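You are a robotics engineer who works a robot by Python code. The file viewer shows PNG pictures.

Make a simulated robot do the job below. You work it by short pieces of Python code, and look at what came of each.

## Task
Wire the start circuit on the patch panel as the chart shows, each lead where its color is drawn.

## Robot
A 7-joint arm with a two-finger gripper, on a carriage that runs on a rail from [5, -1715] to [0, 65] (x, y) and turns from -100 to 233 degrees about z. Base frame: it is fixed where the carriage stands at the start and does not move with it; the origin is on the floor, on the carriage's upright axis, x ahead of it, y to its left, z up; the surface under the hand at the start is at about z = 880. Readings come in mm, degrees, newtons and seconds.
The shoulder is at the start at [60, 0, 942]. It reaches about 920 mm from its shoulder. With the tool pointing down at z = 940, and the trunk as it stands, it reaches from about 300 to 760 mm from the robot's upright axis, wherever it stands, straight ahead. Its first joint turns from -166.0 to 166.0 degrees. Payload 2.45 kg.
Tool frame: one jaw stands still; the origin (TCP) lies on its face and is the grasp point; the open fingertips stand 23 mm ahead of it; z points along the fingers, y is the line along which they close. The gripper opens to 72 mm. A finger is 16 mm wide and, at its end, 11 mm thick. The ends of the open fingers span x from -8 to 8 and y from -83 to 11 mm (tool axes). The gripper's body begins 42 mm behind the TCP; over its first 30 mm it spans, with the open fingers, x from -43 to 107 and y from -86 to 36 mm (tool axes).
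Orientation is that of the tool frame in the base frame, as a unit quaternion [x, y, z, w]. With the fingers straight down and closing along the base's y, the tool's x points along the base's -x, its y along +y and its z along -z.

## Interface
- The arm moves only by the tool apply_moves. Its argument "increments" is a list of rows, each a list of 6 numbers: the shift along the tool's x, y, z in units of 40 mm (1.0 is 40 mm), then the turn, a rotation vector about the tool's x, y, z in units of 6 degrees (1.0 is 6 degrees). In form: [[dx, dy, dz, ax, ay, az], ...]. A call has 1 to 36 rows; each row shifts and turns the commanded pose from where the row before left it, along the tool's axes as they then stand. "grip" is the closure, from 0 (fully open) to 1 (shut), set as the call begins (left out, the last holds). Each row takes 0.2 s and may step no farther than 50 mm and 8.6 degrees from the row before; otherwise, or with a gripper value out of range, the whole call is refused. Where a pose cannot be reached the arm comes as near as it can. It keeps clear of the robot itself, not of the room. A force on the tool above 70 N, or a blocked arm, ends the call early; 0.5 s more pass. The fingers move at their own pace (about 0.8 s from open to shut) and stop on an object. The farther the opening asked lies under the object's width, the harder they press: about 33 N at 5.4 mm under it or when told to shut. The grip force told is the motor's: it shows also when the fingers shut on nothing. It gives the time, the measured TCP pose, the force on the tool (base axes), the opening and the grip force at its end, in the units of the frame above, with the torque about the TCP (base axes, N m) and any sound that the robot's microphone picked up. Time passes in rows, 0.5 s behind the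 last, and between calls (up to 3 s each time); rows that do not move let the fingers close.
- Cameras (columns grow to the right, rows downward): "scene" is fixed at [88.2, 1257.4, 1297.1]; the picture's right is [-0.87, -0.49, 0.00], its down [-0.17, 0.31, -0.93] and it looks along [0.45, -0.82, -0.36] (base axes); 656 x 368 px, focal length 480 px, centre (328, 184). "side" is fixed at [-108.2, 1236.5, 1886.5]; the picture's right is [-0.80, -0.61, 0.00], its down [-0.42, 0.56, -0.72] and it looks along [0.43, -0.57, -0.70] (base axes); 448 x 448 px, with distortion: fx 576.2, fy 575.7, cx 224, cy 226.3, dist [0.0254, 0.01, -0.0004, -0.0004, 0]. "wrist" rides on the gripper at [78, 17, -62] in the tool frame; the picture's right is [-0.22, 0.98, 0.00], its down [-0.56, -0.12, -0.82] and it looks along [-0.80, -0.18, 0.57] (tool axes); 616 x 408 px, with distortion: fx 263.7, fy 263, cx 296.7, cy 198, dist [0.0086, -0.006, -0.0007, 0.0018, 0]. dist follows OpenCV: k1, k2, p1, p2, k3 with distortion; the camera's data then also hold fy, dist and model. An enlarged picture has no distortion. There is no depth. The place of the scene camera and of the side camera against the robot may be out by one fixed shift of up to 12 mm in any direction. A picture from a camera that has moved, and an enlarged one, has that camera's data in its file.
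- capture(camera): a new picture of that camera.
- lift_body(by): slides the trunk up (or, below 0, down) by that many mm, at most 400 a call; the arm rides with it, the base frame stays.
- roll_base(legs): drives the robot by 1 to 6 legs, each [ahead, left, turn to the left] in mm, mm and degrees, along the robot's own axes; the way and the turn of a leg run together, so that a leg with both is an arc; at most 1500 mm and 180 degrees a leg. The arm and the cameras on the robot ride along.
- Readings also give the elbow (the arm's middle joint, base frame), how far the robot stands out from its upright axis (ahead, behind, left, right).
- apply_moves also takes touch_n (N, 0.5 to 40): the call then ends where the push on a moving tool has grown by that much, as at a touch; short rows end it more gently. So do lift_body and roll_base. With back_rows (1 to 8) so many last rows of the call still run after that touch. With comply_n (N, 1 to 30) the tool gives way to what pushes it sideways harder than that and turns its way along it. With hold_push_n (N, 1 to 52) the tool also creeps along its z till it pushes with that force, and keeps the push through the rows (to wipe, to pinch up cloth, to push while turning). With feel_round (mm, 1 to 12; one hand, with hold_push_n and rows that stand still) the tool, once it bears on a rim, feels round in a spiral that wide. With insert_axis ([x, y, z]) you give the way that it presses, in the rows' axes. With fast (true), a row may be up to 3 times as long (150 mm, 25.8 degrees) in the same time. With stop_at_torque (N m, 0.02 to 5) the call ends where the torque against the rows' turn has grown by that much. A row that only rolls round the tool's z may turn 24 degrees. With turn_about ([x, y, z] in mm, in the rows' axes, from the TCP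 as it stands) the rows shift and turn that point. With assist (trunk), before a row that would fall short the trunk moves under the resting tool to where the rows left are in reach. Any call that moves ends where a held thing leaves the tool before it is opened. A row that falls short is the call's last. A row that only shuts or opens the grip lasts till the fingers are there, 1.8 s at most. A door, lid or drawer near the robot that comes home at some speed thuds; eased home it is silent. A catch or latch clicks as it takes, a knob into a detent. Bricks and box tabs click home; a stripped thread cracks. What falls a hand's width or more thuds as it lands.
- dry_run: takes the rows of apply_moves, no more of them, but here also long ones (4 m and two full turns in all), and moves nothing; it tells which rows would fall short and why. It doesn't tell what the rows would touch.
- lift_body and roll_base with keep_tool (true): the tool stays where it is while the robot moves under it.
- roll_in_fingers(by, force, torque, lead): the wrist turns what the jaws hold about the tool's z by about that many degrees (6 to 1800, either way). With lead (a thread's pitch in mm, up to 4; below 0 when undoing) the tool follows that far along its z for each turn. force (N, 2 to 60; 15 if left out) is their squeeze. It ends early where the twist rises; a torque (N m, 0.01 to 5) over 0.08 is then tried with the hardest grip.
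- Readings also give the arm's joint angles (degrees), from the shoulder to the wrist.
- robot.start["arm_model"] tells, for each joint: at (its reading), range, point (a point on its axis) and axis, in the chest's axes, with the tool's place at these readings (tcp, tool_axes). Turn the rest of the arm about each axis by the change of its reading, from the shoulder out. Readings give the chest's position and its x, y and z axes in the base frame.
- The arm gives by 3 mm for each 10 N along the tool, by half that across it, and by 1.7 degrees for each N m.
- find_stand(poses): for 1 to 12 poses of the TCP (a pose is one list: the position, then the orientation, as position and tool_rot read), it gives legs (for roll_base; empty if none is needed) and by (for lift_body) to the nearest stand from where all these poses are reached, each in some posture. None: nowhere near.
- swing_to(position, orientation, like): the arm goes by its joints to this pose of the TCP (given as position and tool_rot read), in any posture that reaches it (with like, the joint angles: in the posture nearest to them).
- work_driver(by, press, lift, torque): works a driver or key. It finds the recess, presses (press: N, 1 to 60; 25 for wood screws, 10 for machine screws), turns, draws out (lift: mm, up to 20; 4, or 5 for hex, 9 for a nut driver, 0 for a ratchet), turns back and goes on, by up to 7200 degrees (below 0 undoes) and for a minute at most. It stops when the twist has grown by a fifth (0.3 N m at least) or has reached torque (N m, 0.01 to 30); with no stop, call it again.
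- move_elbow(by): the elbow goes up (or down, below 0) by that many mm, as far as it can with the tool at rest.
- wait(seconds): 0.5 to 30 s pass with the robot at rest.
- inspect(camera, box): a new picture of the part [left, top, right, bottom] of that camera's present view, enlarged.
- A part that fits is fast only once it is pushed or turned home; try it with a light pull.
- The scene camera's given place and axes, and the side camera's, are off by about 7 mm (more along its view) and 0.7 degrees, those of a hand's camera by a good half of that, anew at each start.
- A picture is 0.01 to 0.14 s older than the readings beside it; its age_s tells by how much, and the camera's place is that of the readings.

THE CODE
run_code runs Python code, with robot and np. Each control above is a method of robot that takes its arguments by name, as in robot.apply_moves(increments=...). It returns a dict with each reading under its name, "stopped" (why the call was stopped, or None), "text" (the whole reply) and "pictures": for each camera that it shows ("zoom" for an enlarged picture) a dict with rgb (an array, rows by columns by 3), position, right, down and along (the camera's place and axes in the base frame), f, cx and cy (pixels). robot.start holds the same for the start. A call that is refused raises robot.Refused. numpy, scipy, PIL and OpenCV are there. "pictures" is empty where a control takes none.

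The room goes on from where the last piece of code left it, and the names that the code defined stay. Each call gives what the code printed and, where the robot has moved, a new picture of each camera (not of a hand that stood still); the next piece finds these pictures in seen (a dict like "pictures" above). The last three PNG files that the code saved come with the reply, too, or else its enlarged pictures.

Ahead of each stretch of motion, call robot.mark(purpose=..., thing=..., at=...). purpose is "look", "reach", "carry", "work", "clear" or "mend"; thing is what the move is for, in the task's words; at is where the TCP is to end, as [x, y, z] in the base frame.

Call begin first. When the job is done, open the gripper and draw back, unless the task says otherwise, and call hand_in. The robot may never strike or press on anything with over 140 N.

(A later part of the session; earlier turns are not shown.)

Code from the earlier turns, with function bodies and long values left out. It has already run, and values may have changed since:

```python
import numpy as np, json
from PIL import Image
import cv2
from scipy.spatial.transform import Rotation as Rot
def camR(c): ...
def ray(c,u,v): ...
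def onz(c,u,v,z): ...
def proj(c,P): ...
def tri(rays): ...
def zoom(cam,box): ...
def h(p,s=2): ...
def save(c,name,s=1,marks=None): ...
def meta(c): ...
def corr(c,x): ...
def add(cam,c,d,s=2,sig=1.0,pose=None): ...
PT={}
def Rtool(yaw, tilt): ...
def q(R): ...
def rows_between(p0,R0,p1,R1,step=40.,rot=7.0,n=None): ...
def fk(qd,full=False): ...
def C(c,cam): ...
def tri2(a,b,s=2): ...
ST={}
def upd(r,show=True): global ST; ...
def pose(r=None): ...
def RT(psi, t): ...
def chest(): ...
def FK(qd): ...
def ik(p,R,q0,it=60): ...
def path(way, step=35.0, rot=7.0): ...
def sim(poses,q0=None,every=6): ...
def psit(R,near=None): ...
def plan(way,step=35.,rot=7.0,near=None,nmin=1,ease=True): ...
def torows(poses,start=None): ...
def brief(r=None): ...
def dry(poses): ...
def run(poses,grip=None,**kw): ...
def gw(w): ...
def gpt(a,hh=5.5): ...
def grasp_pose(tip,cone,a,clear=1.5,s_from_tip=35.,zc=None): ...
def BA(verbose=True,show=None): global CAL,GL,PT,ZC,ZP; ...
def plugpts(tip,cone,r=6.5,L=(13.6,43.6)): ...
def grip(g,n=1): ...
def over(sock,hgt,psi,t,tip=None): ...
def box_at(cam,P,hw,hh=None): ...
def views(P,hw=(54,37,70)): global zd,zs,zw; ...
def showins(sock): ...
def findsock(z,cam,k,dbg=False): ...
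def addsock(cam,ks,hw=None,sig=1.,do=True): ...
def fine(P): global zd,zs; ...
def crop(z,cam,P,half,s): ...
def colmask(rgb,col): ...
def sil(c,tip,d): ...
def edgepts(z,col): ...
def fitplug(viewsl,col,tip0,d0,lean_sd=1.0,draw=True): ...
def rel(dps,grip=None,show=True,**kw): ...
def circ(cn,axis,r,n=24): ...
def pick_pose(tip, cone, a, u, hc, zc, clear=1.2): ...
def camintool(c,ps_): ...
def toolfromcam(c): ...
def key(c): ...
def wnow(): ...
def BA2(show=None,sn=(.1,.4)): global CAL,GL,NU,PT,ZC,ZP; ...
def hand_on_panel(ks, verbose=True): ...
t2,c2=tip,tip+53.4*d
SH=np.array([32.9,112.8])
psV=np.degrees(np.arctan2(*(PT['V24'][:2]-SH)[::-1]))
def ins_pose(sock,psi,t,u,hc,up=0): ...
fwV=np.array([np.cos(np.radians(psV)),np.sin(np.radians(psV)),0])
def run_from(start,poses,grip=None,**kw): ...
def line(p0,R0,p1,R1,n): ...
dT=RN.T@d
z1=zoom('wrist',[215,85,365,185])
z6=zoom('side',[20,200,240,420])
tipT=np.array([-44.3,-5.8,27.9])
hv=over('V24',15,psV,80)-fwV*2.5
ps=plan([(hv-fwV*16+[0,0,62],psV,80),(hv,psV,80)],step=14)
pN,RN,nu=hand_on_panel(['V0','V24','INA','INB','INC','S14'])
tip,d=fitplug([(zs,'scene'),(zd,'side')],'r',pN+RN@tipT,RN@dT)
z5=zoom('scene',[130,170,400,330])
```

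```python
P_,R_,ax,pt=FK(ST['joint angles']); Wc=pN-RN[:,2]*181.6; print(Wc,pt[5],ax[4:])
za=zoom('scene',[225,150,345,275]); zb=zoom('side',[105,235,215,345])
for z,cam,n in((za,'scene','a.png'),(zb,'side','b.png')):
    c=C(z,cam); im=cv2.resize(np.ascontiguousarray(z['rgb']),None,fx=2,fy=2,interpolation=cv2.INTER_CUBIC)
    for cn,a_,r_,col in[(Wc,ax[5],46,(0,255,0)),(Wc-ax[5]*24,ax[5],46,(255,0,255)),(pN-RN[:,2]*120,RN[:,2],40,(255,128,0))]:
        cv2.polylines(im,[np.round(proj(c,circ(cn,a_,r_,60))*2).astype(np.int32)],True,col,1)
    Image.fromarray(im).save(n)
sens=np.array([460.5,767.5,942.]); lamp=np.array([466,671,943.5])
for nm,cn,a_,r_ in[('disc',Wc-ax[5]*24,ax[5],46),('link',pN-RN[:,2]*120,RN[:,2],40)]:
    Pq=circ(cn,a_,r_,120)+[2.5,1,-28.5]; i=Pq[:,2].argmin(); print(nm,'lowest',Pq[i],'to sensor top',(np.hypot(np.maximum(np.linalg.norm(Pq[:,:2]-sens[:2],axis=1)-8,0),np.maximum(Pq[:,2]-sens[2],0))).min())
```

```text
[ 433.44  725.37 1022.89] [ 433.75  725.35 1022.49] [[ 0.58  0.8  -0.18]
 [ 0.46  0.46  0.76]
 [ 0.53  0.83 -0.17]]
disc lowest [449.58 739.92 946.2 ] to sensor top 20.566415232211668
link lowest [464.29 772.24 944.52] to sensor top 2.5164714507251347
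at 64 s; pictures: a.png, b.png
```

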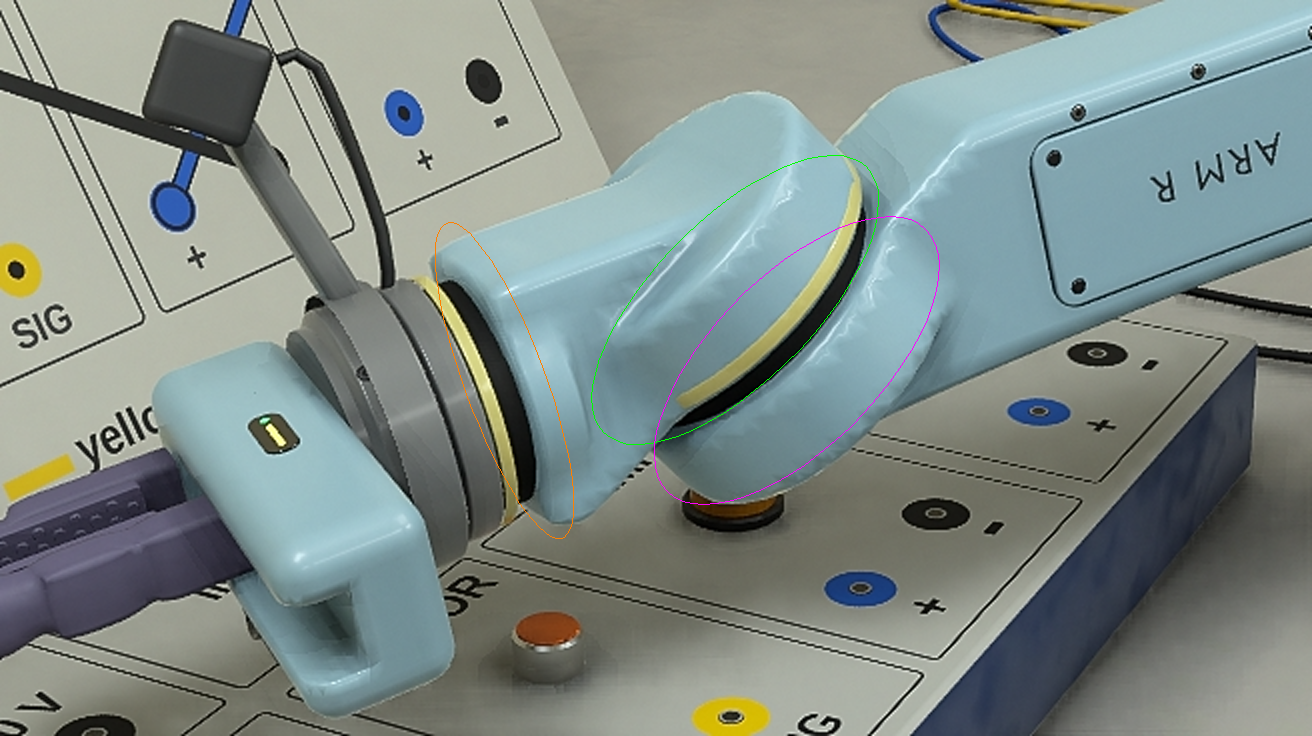

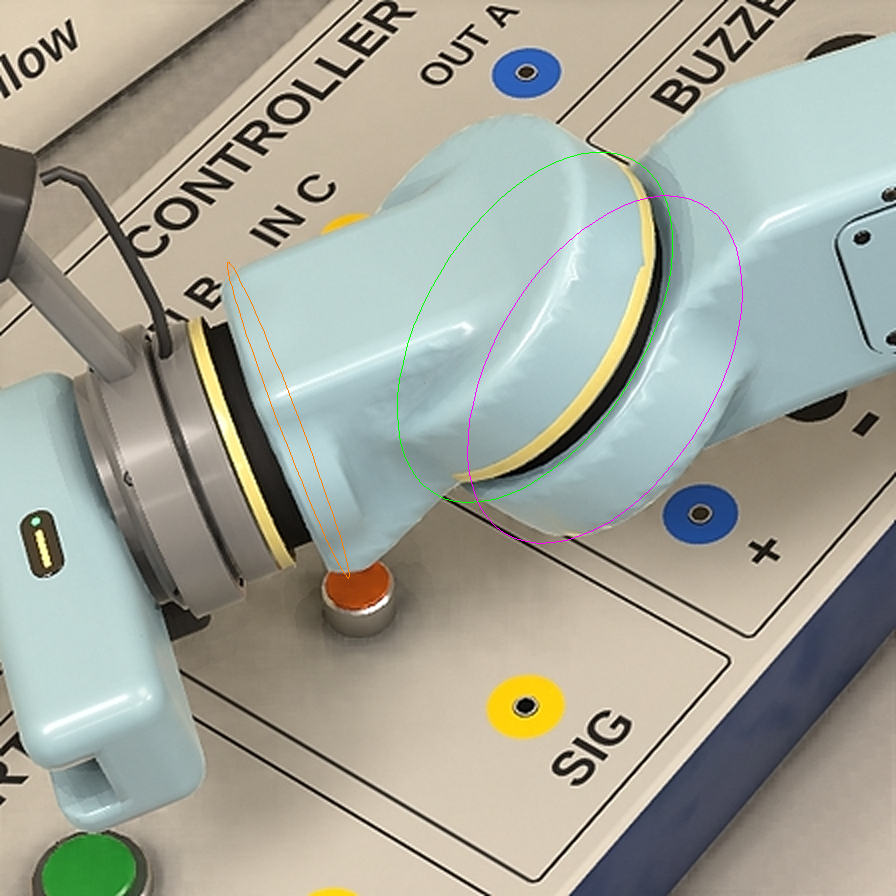

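```python
def adjust(tip,target,rv=(0,0,0),n=3,start=None,**kw):
    p,R=start or (pN,RN); Q=Rot.from_rotvec(np.radians(rv)).as_matrix()
    p1=target+Q@(p-tip); return run_from((p,R),line(p,R,p1,Q@R,n),**kw)
adjust(tip,PT['V24']+[0,0,1.8],rv=-1.3*fwV,n=4)
pN,RN=toolfromcam(wnow())
fine(PT['V24']+[0,0,22])
tip,d=fitplug([(zs,'scene'),(zd,'side')],'r',PT['V24']+[0,0,1.8],np.array([0,0,1.]))
print('tip rel socket',tip-PT['V24'],'radial',(tip-PT['V24'])@fwV,'lean',np.degrees(d[:2]),'in tool',RN.T@(tip-pN))
```

```text
stop None t 65.4 p [531.  876.4 980.2] psi/t/roll 57.2 80.1 1.4 F [-0.1, -0.3, -0.5] M [0.0, 0.0, 0.0] w 11.6 33.0 q [-0.7, 79.8, -2.2, 20.2, 110.8, 0.5, 69.6] chest [0.2, 62.8, 994.4] {"joints allow a turn about the tool's z of": [160.0, -360.0]}
fit n [207, 75] rms 0.11 dr -0.24 sd [0.3  0.23 0.14 0.41 0.44]
tip rel socket [-1.32 -0.28  2.49] radial -0.9455561314020896 lean [ 0.97 -0.16] in tool [-45.33  -7.74  25.64]
at 65 s; pictures: scene, wrist, side, a.png, b.png
```

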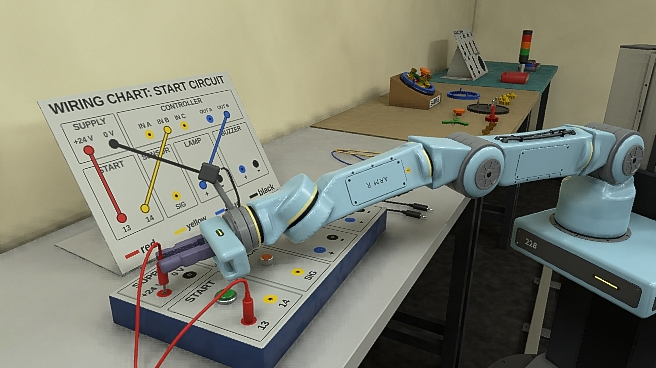

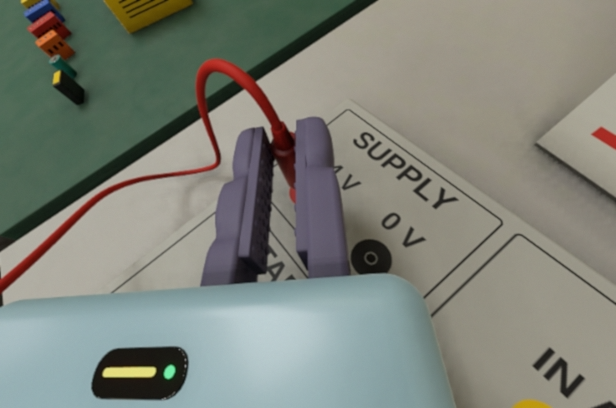

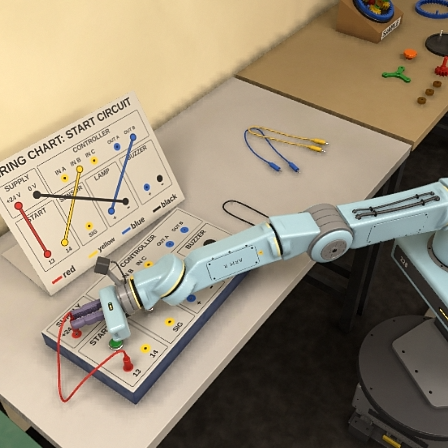

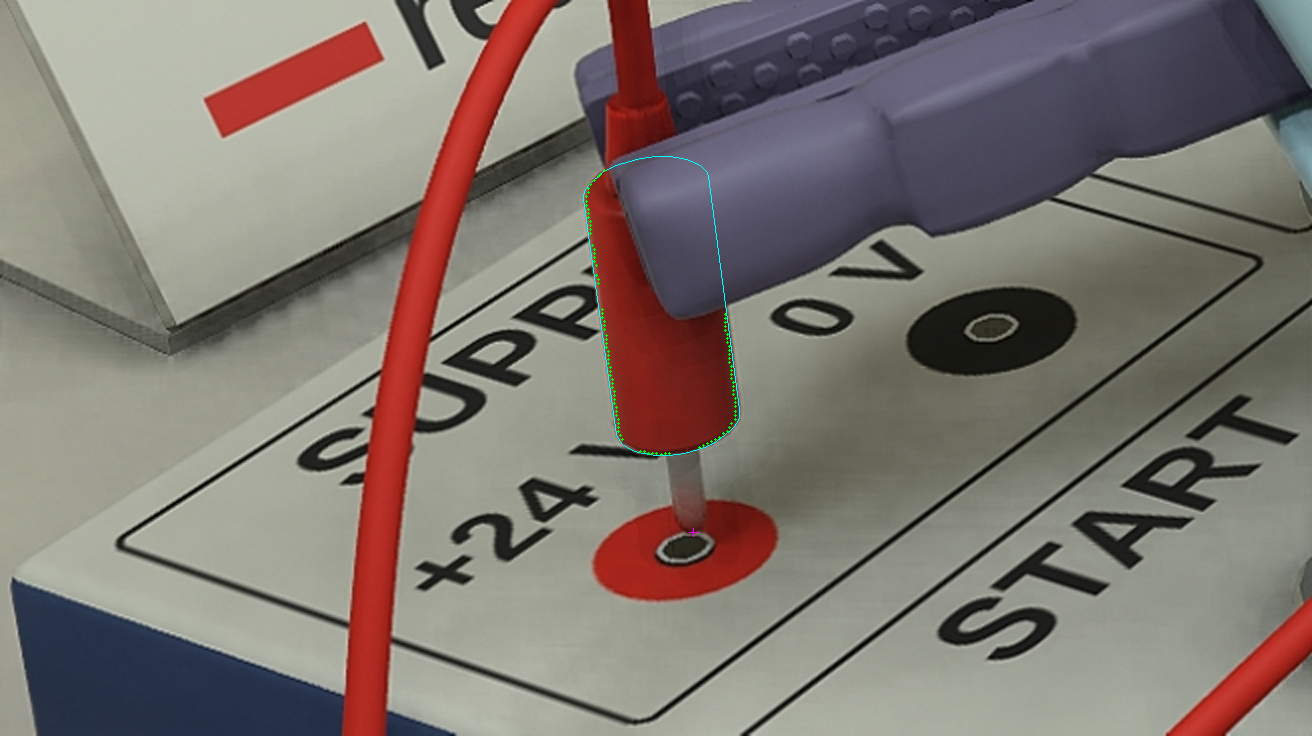

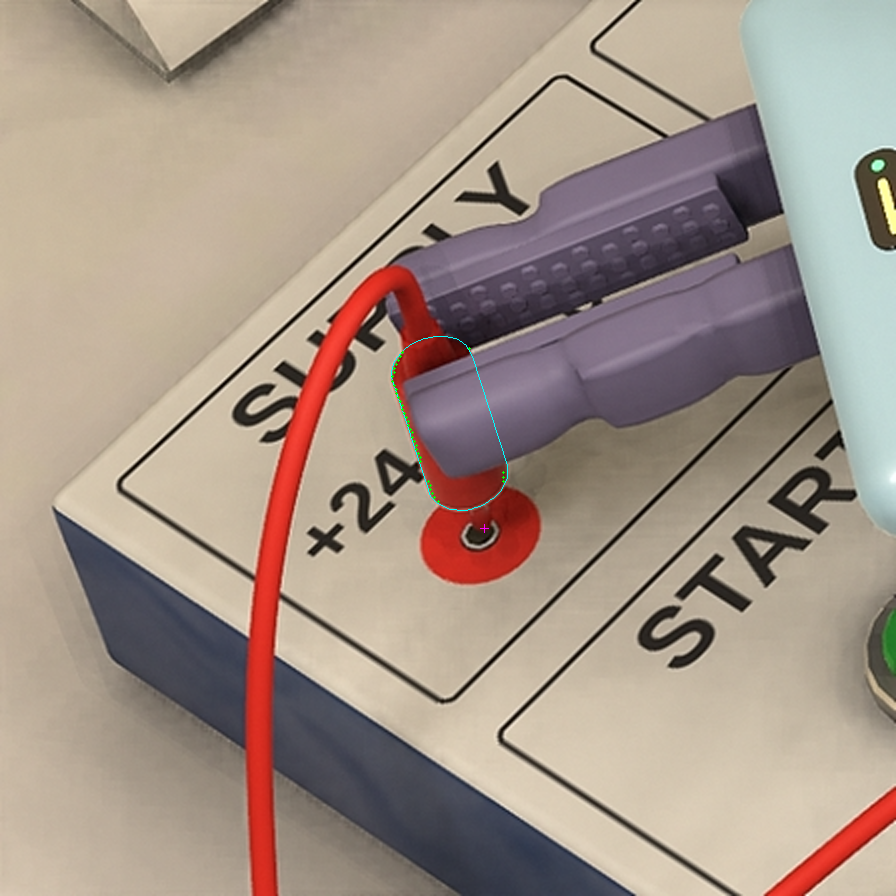

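```python
rightV=np.array([fwV[1],-fwV[0],0])
rel([fwV*.7+rightV*.5+[0,0,-.6],fwV*.6+rightV*.45+[0,0,-.6],[0,0,0],[0,0,0]])
pN,RN=toolfromcam(wnow())
fine(PT['V24']+[0,0,22])
tip,d=fitplug([(zs,'scene'),(zd,'side')],'r',PT['V24']+[0,0,1.3],d)
print('tip rel socket',tip-PT['V24'],'radial',(tip-PT['V24'])@fwV,'lean',np.degrees(d[:2]),'in tool',RN.T@(tip-pN))
```

```text
stop None t 66.5 p [532.1 877.3 978.5] psi/t/roll 57.1 80.0 1.4 F [0.4, -0.3, 0.5] M [-0.03, -0.04, 0.03] w 11.6 33.1 q [2.9, 83.6, 31.1, 14.0, 108.2, -6.6, 43.2] chest [-0.3, 63.1, 996.2] {'mean force': [-0.11, 0.14, -0.26], "joints allow a turn about the tool's z of": [160.0, -240.0]}
fit n [213, 69] rms 0.11 dr -0.24 sd [0.29 0.22 0.14 0.39 0.43]
tip rel socket [0.21 0.51 1.28] radial 0.5445429213977082 lean [1.41 0.01] in tool [-45.32  -7.63  25.47]
at 67 s; pictures: scene, wrist, side, a.png, b.png
```

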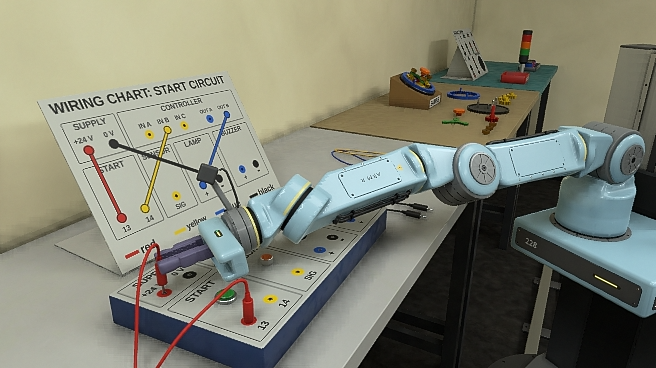

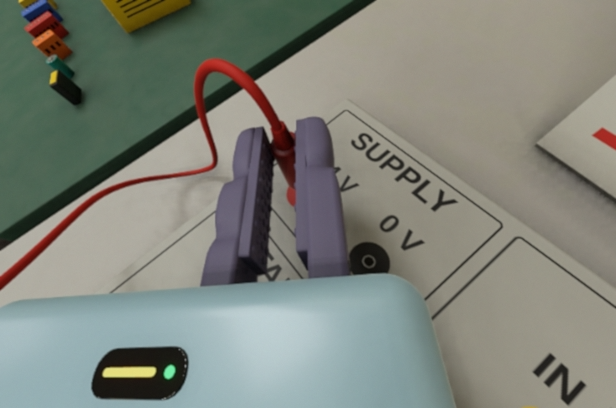

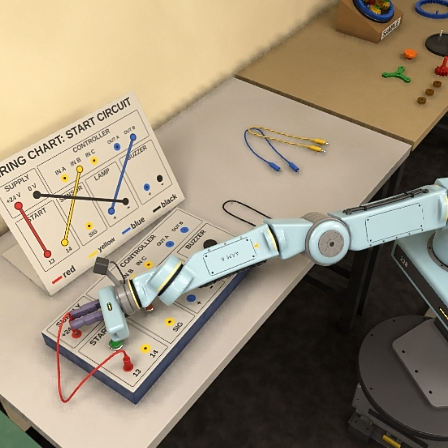

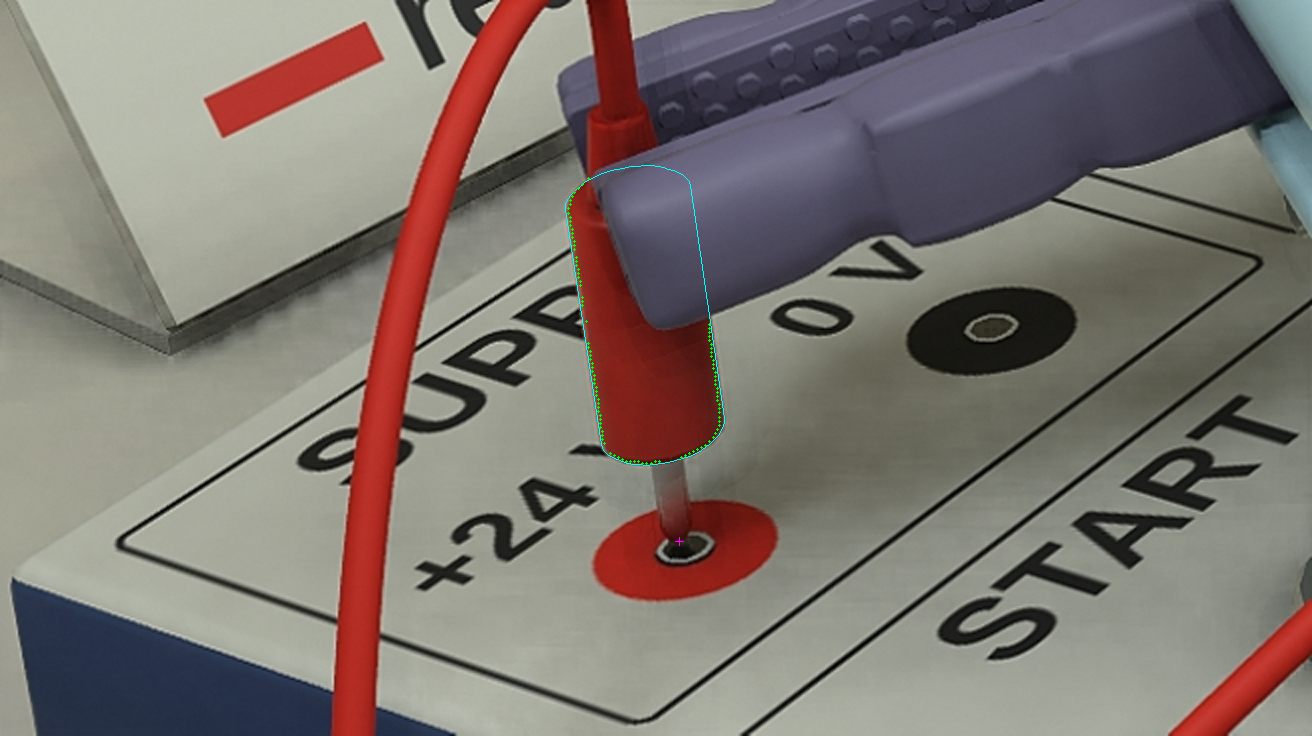

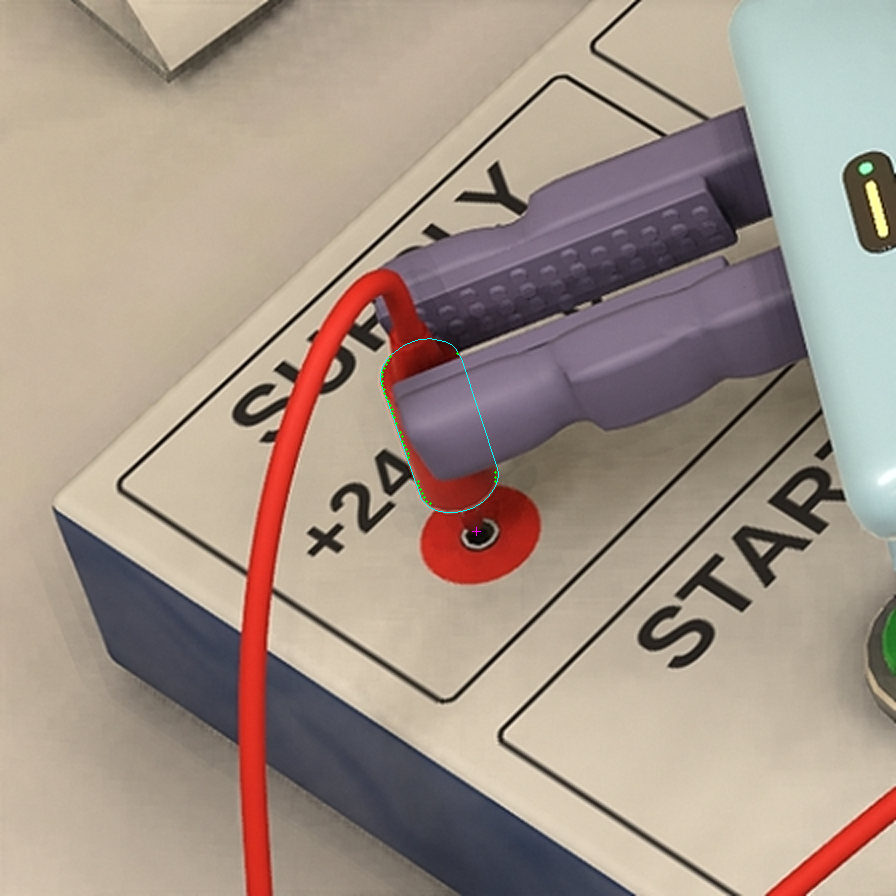

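```python
robot.mark(purpose='work',thing='red plug into +24 V',at=[531.7,876.8,964])
rel([-fwV*.35+[0,0,-1.2],-fwV*.3+[0,0,-1.5]]+[[0,0,-1.5]]*7,touch_n=10)
fine(PT['V24']+[0,0,22])
tip,d=fitplug([(zs,'scene'),(zd,'side')],'r',PT['V24']+[0,0,pose()[0][2]-978.5+1.3],d)
print('tip rel socket',tip-PT['V24'],'radial',(tip-PT['V24'])@fwV,'lean',np.degrees(d[:2]))
za=zoom('scene',[195,205,335,315]); save(za,'c.png',2)
```

```text
stop None t 68.6 p [532.  876.9 969.3] psi/t/roll 57.3 80.5 1.0 F [-4.7, 0.5, 5.3] M [0.09, 0.13, 0.11] w 11.6 33.1 q [2.6, 84.0, 26.1, 14.6, 104.1, -4.6, 51.5] chest [-1.0, 62.5, 997.1] {"joints allow a turn about the tool's z of": [160.0, -330.0]}
fit n [149, 54] rms 0.08 dr -0.27 sd [0.41 0.32 0.21 0.56 0.61]
tip rel socket [-0.42  0.25 -7.61] radial -0.01868392360327371 lean [1.33 0.39]
at 69 s; pictures: scene, wrist, side, a.png, b.png, c.png
```

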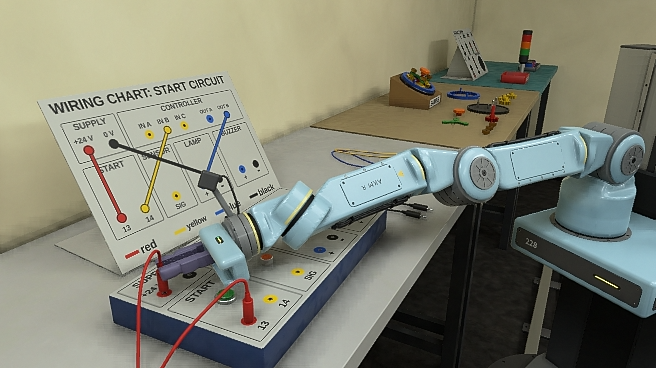

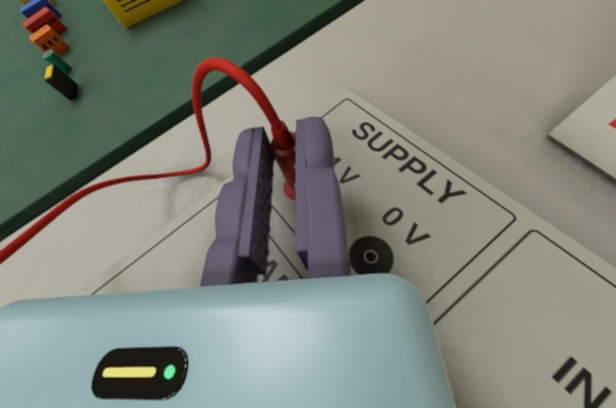

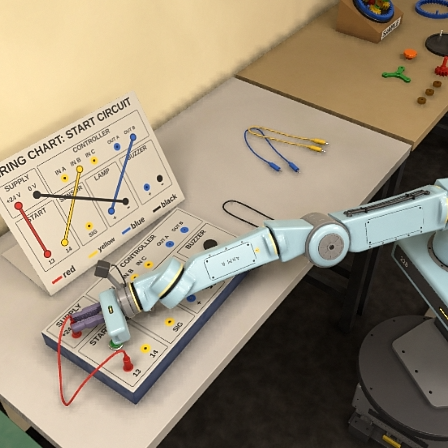

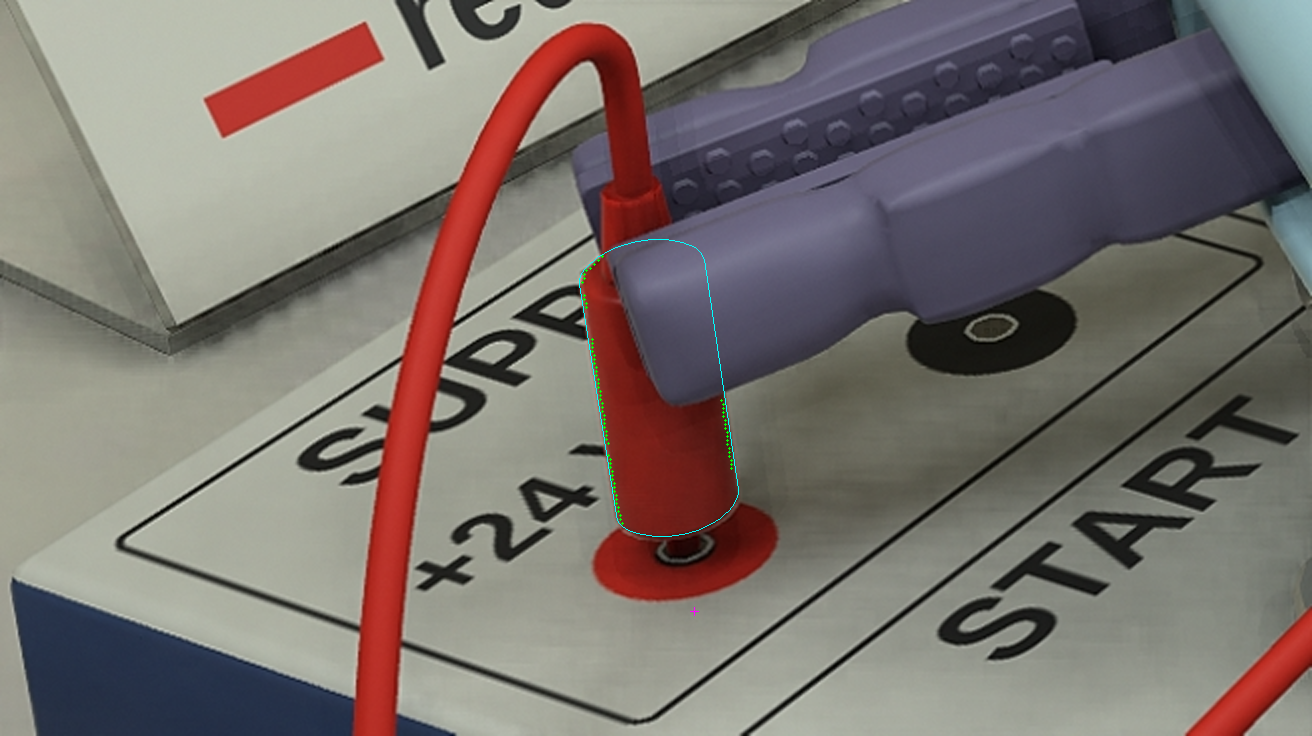

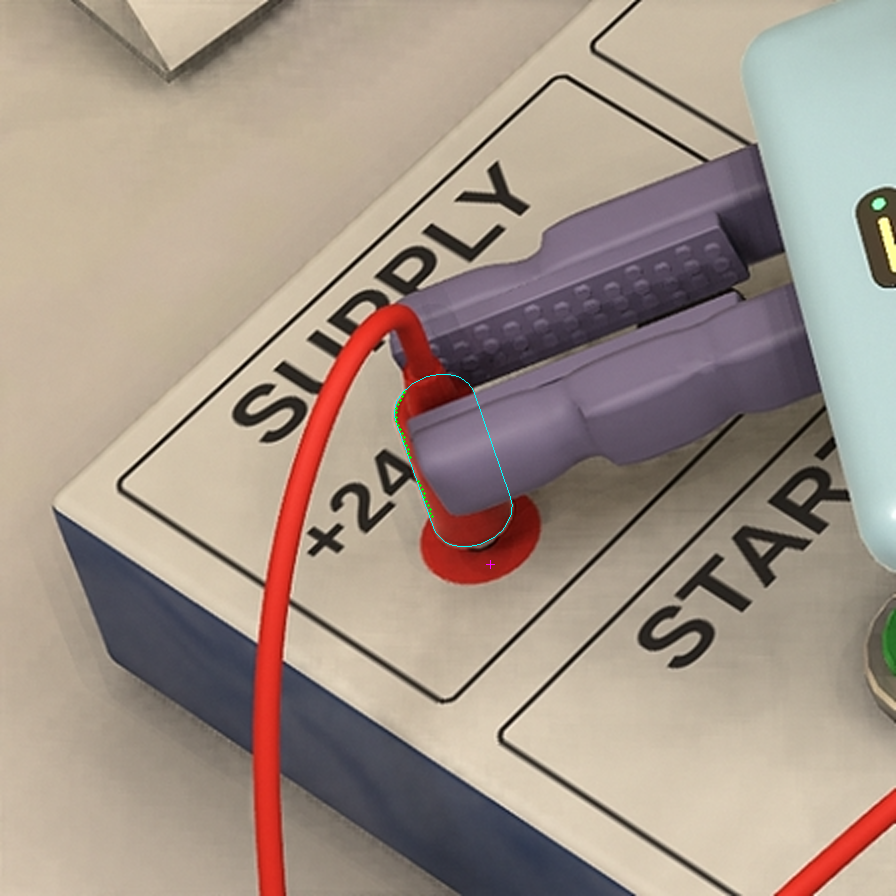

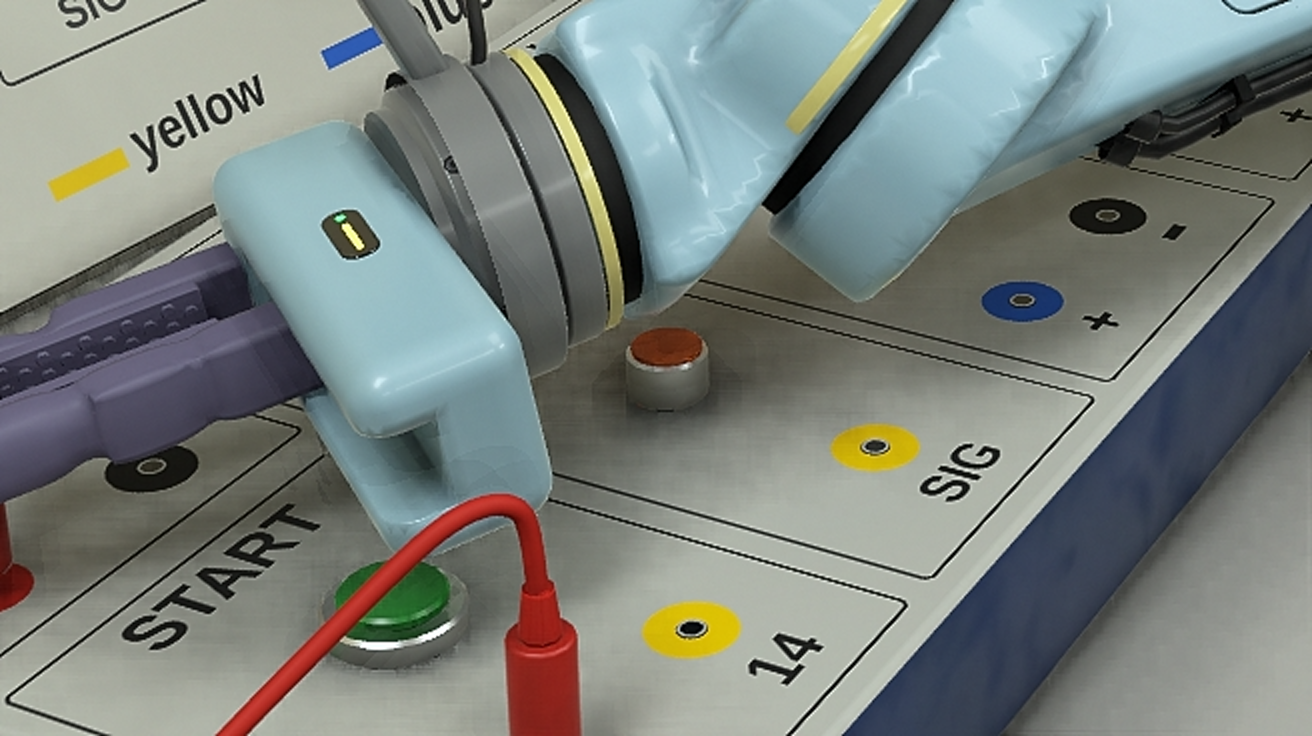

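```python
rel([[-.4,0,-1.2],[-.3,0,-1.3]]+[[0,0,-1.3]]*5,touch_n=9)
fine(PT['V24']+[0,0,22])
tip,d=fitplug([(zs,'scene'),(zd,'side')],'r',PT['V24']+[0,0,pose()[0][2]-978.5+1.3],d)
print('tip rel socket',tip-PT['V24'],'radial',(tip-PT['V24'])@fwV,'lean',np.degrees(d[:2]))
za=zoom('scene',[150,225,290,335]); save(za,'c.png',2)
```

```text
stop stopped in row 7: the force on the tool changed by as much as was asked; the commanded pose now lies on the row's line, as far along as the tool got t 70.4 p [532.8 876.4 965.4] psi/t/roll 57.2 80.4 0.9 F [-2.1, 0.0, 1.4] M [0.05, 0.13, 0.06] w 11.6 32.8 q [2.2, 84.1, 20.9, 15.0, 102.8, -3.4, 57.4] chest [-1.0, 63.3, 999.8] {"joints allow a turn about the tool's z of": [160.0, -260.0], 'heard': 'snap', 'stopped in row 7': "the force on the tool changed by as much as was asked; the commanded pose now lies on the row's line, as far along as the tool got"}
fit n [166, 54] rms 0.32 dr -0.28 sd [0.34 0.26 0.13 0.87 0.93]
tip rel socket [ -6.23   4.59 -14.42] radial 0.494477245728982 lean [12.32 -7.75]
at 70 s; pictures: scene, wrist, side, a.png, b.png, c.png
```

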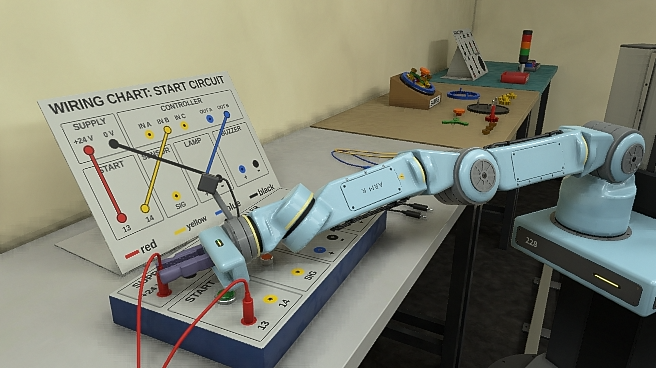

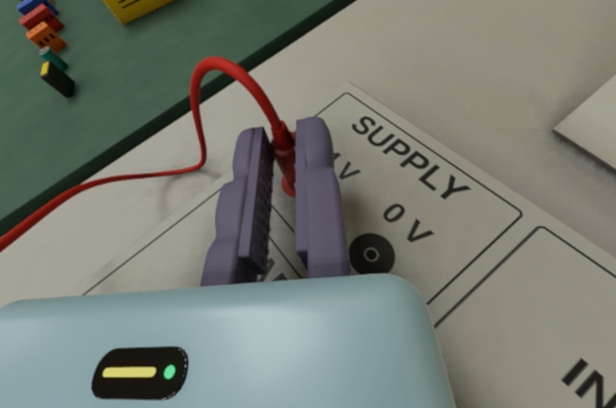

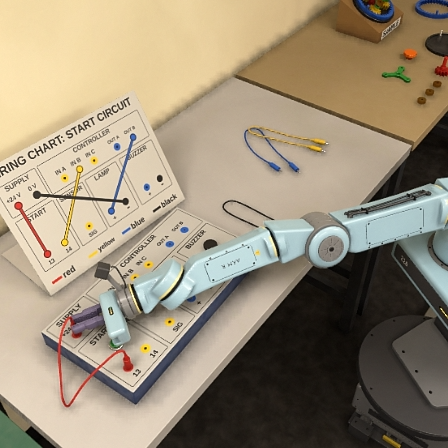

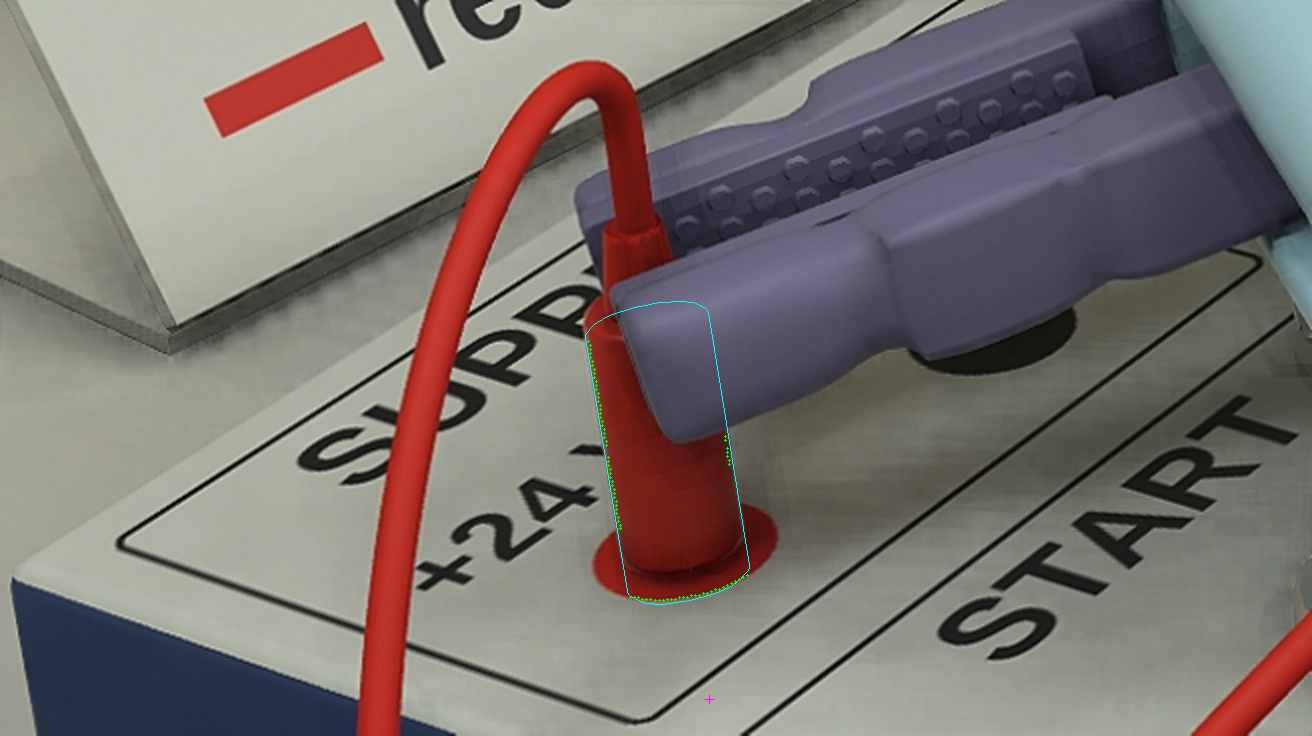

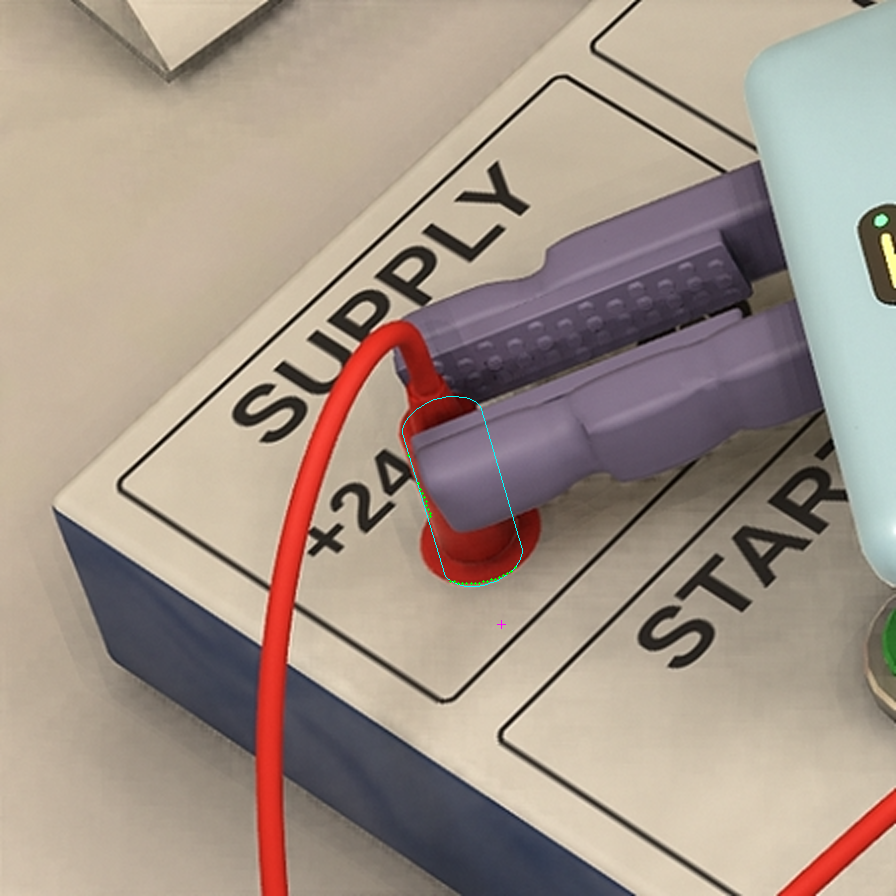

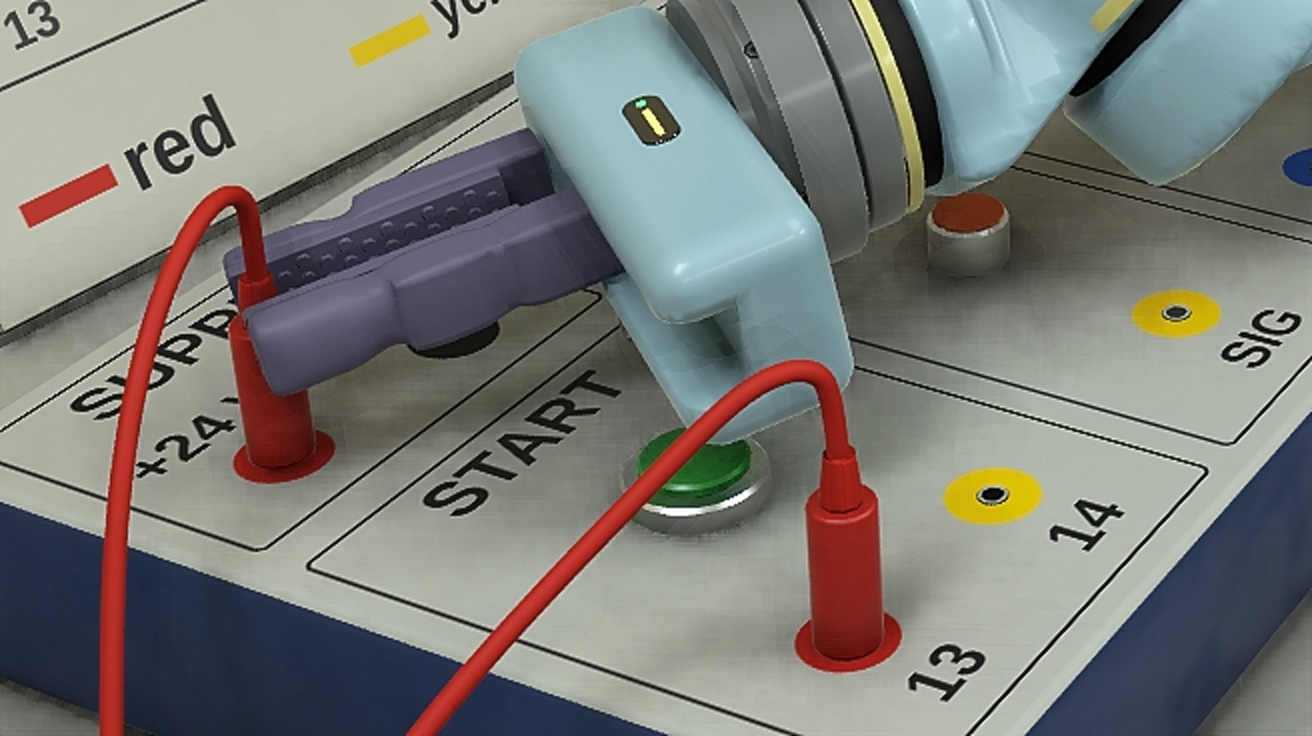

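```python
def seatview(socks,name='a.png'):
    ims=[]
    for k in socks:
        z=zoom('scene',box_at('scene',PT[k]+[0,0,15],54,30)); c=crop(z,'scene',PT[k]+[0,0,6],(62,62),5); im=c['rgb'].copy(); cc=C(c,'scene')
        for hh,col in((0,(0,255,0)),(1,(0,255,255))):
            for m in proj(cc,circ(PT[k]+[0,0,hh],np.array([0,0,1.]),5.9,36)): cv2.circle(im,(int(m[0]),int(m[1])),1,col,-1)
        ims.append(im)
    Image.fromarray(np.hstack(ims)).save(name)
seatview(['V24','S13'])
pN,RN=toolfromcam(wnow()); print(pN,'box corner heights',[(pN+RN@np.array([-43,y,-47.5]))[2]-ZP for y in(13,-14)])
```

```text
[532.79 877.01 965.1 ] box corner heights [np.float64(1.3688835224053264), np.float64(1.006108727507808)]
at 70 s; pictures: a.png
```

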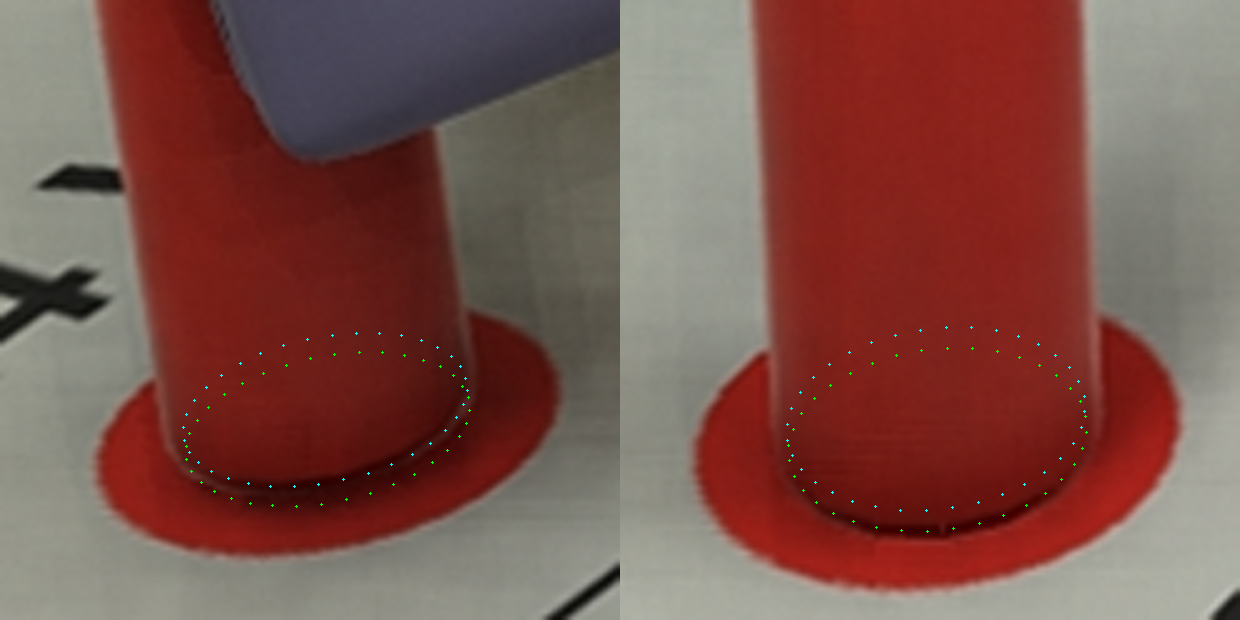

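```python
rel([[-.2,0,-1.3]]+[[0,0,-1.3]]*4+[[0,0,0]]*2,touch_n=14)
seatview(['V24','S13'])
print('moment about right axis',np.array(ST['moment'])@rightV)
```

```text
stop stopped in row 7: the force on the tool changed by as much as was asked; the commanded pose now lies on the row's line, as far along as the tool got t 72.2 p [532.7 876.3 965.2] psi/t/roll 57.5 80.2 0.6 F [-1.5, -0.9, 3.5] M [-0.08, 0.11, 0.03] w 11.6 33.3 q [2.6, 84.7, 27.3, 14.1, 105.2, -4.8, 49.5] chest [0.4, 61.6, 999.1] {'mean force': [2.42, 4.7, 12.92], "joints allow a turn about the tool's z of": [160.0, -330.0], 'stopped in row 7': "the force on the tool changed by as much as was asked; the commanded pose now lies on the row's line, as far along as the tool got"}
moment about right axis -0.12680078138993436
at 72 s; pictures: scene, wrist, side, a.png
```

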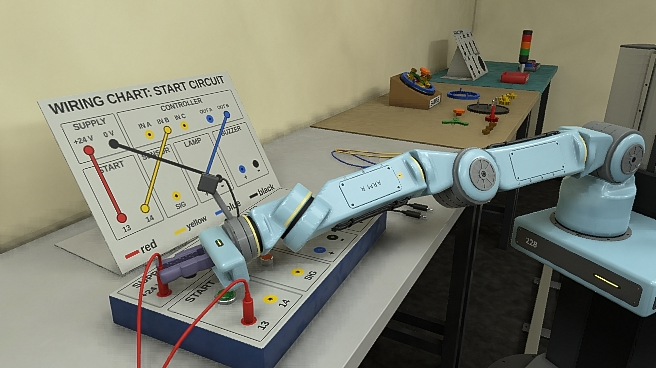

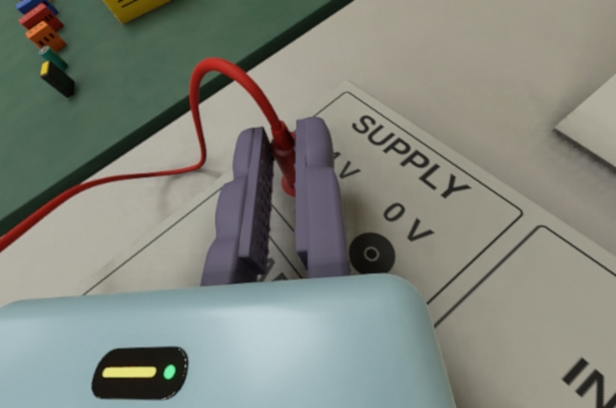

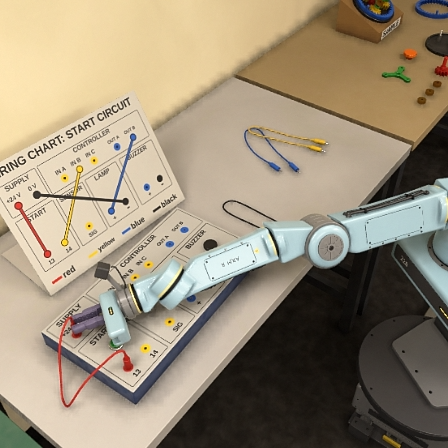

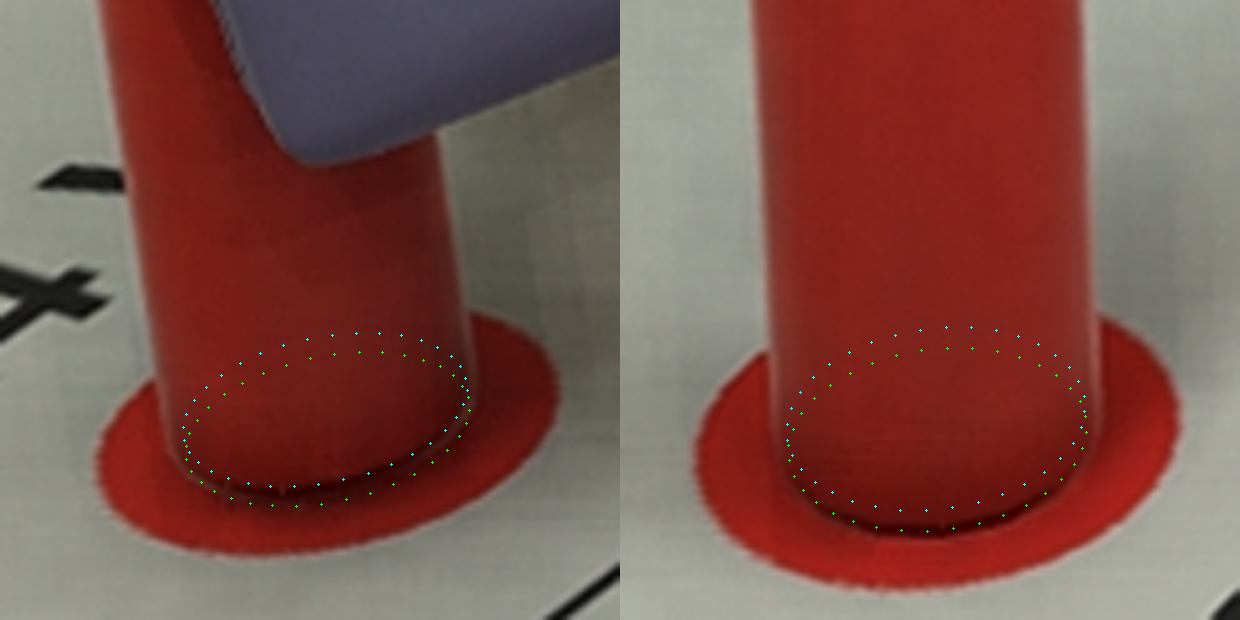

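```python
rel([[0,0,0],[0,0,0],[0,0,2],[0,0,1.8]],grip=gw(17))
pN,RN=toolfromcam(wnow()); print(pN,'box corner heights',[(pN+RN@np.array([-43,y,-47.5]))[2]-ZP for y in(13,-14)])
fine(PT['V24']+[0,0,22]); save(zs,'b.png',2); seatview(['V24','S13'])
```

```text
stop None t 73.8 p [532.6 877.4 968.4] psi/t/roll 57.3 80.2 0.7 F [0.1, 0.5, 0.2] M [0.0, -0.01, -0.03] w 16.3 0.0 q [2.7, 84.2, 27.0, 14.5, 105.0, -4.8, 50.1] chest [0.6, 61.9, 999.2] {"joints allow a turn about the tool's z of": [160.0, -260.0]}
[534.34 877.71 968.71] box corner heights [np.float64(5.187542155138317), np.float64(4.8278865033624925)]
at 74 s; pictures: scene, wrist, side, b.png, a.png
```

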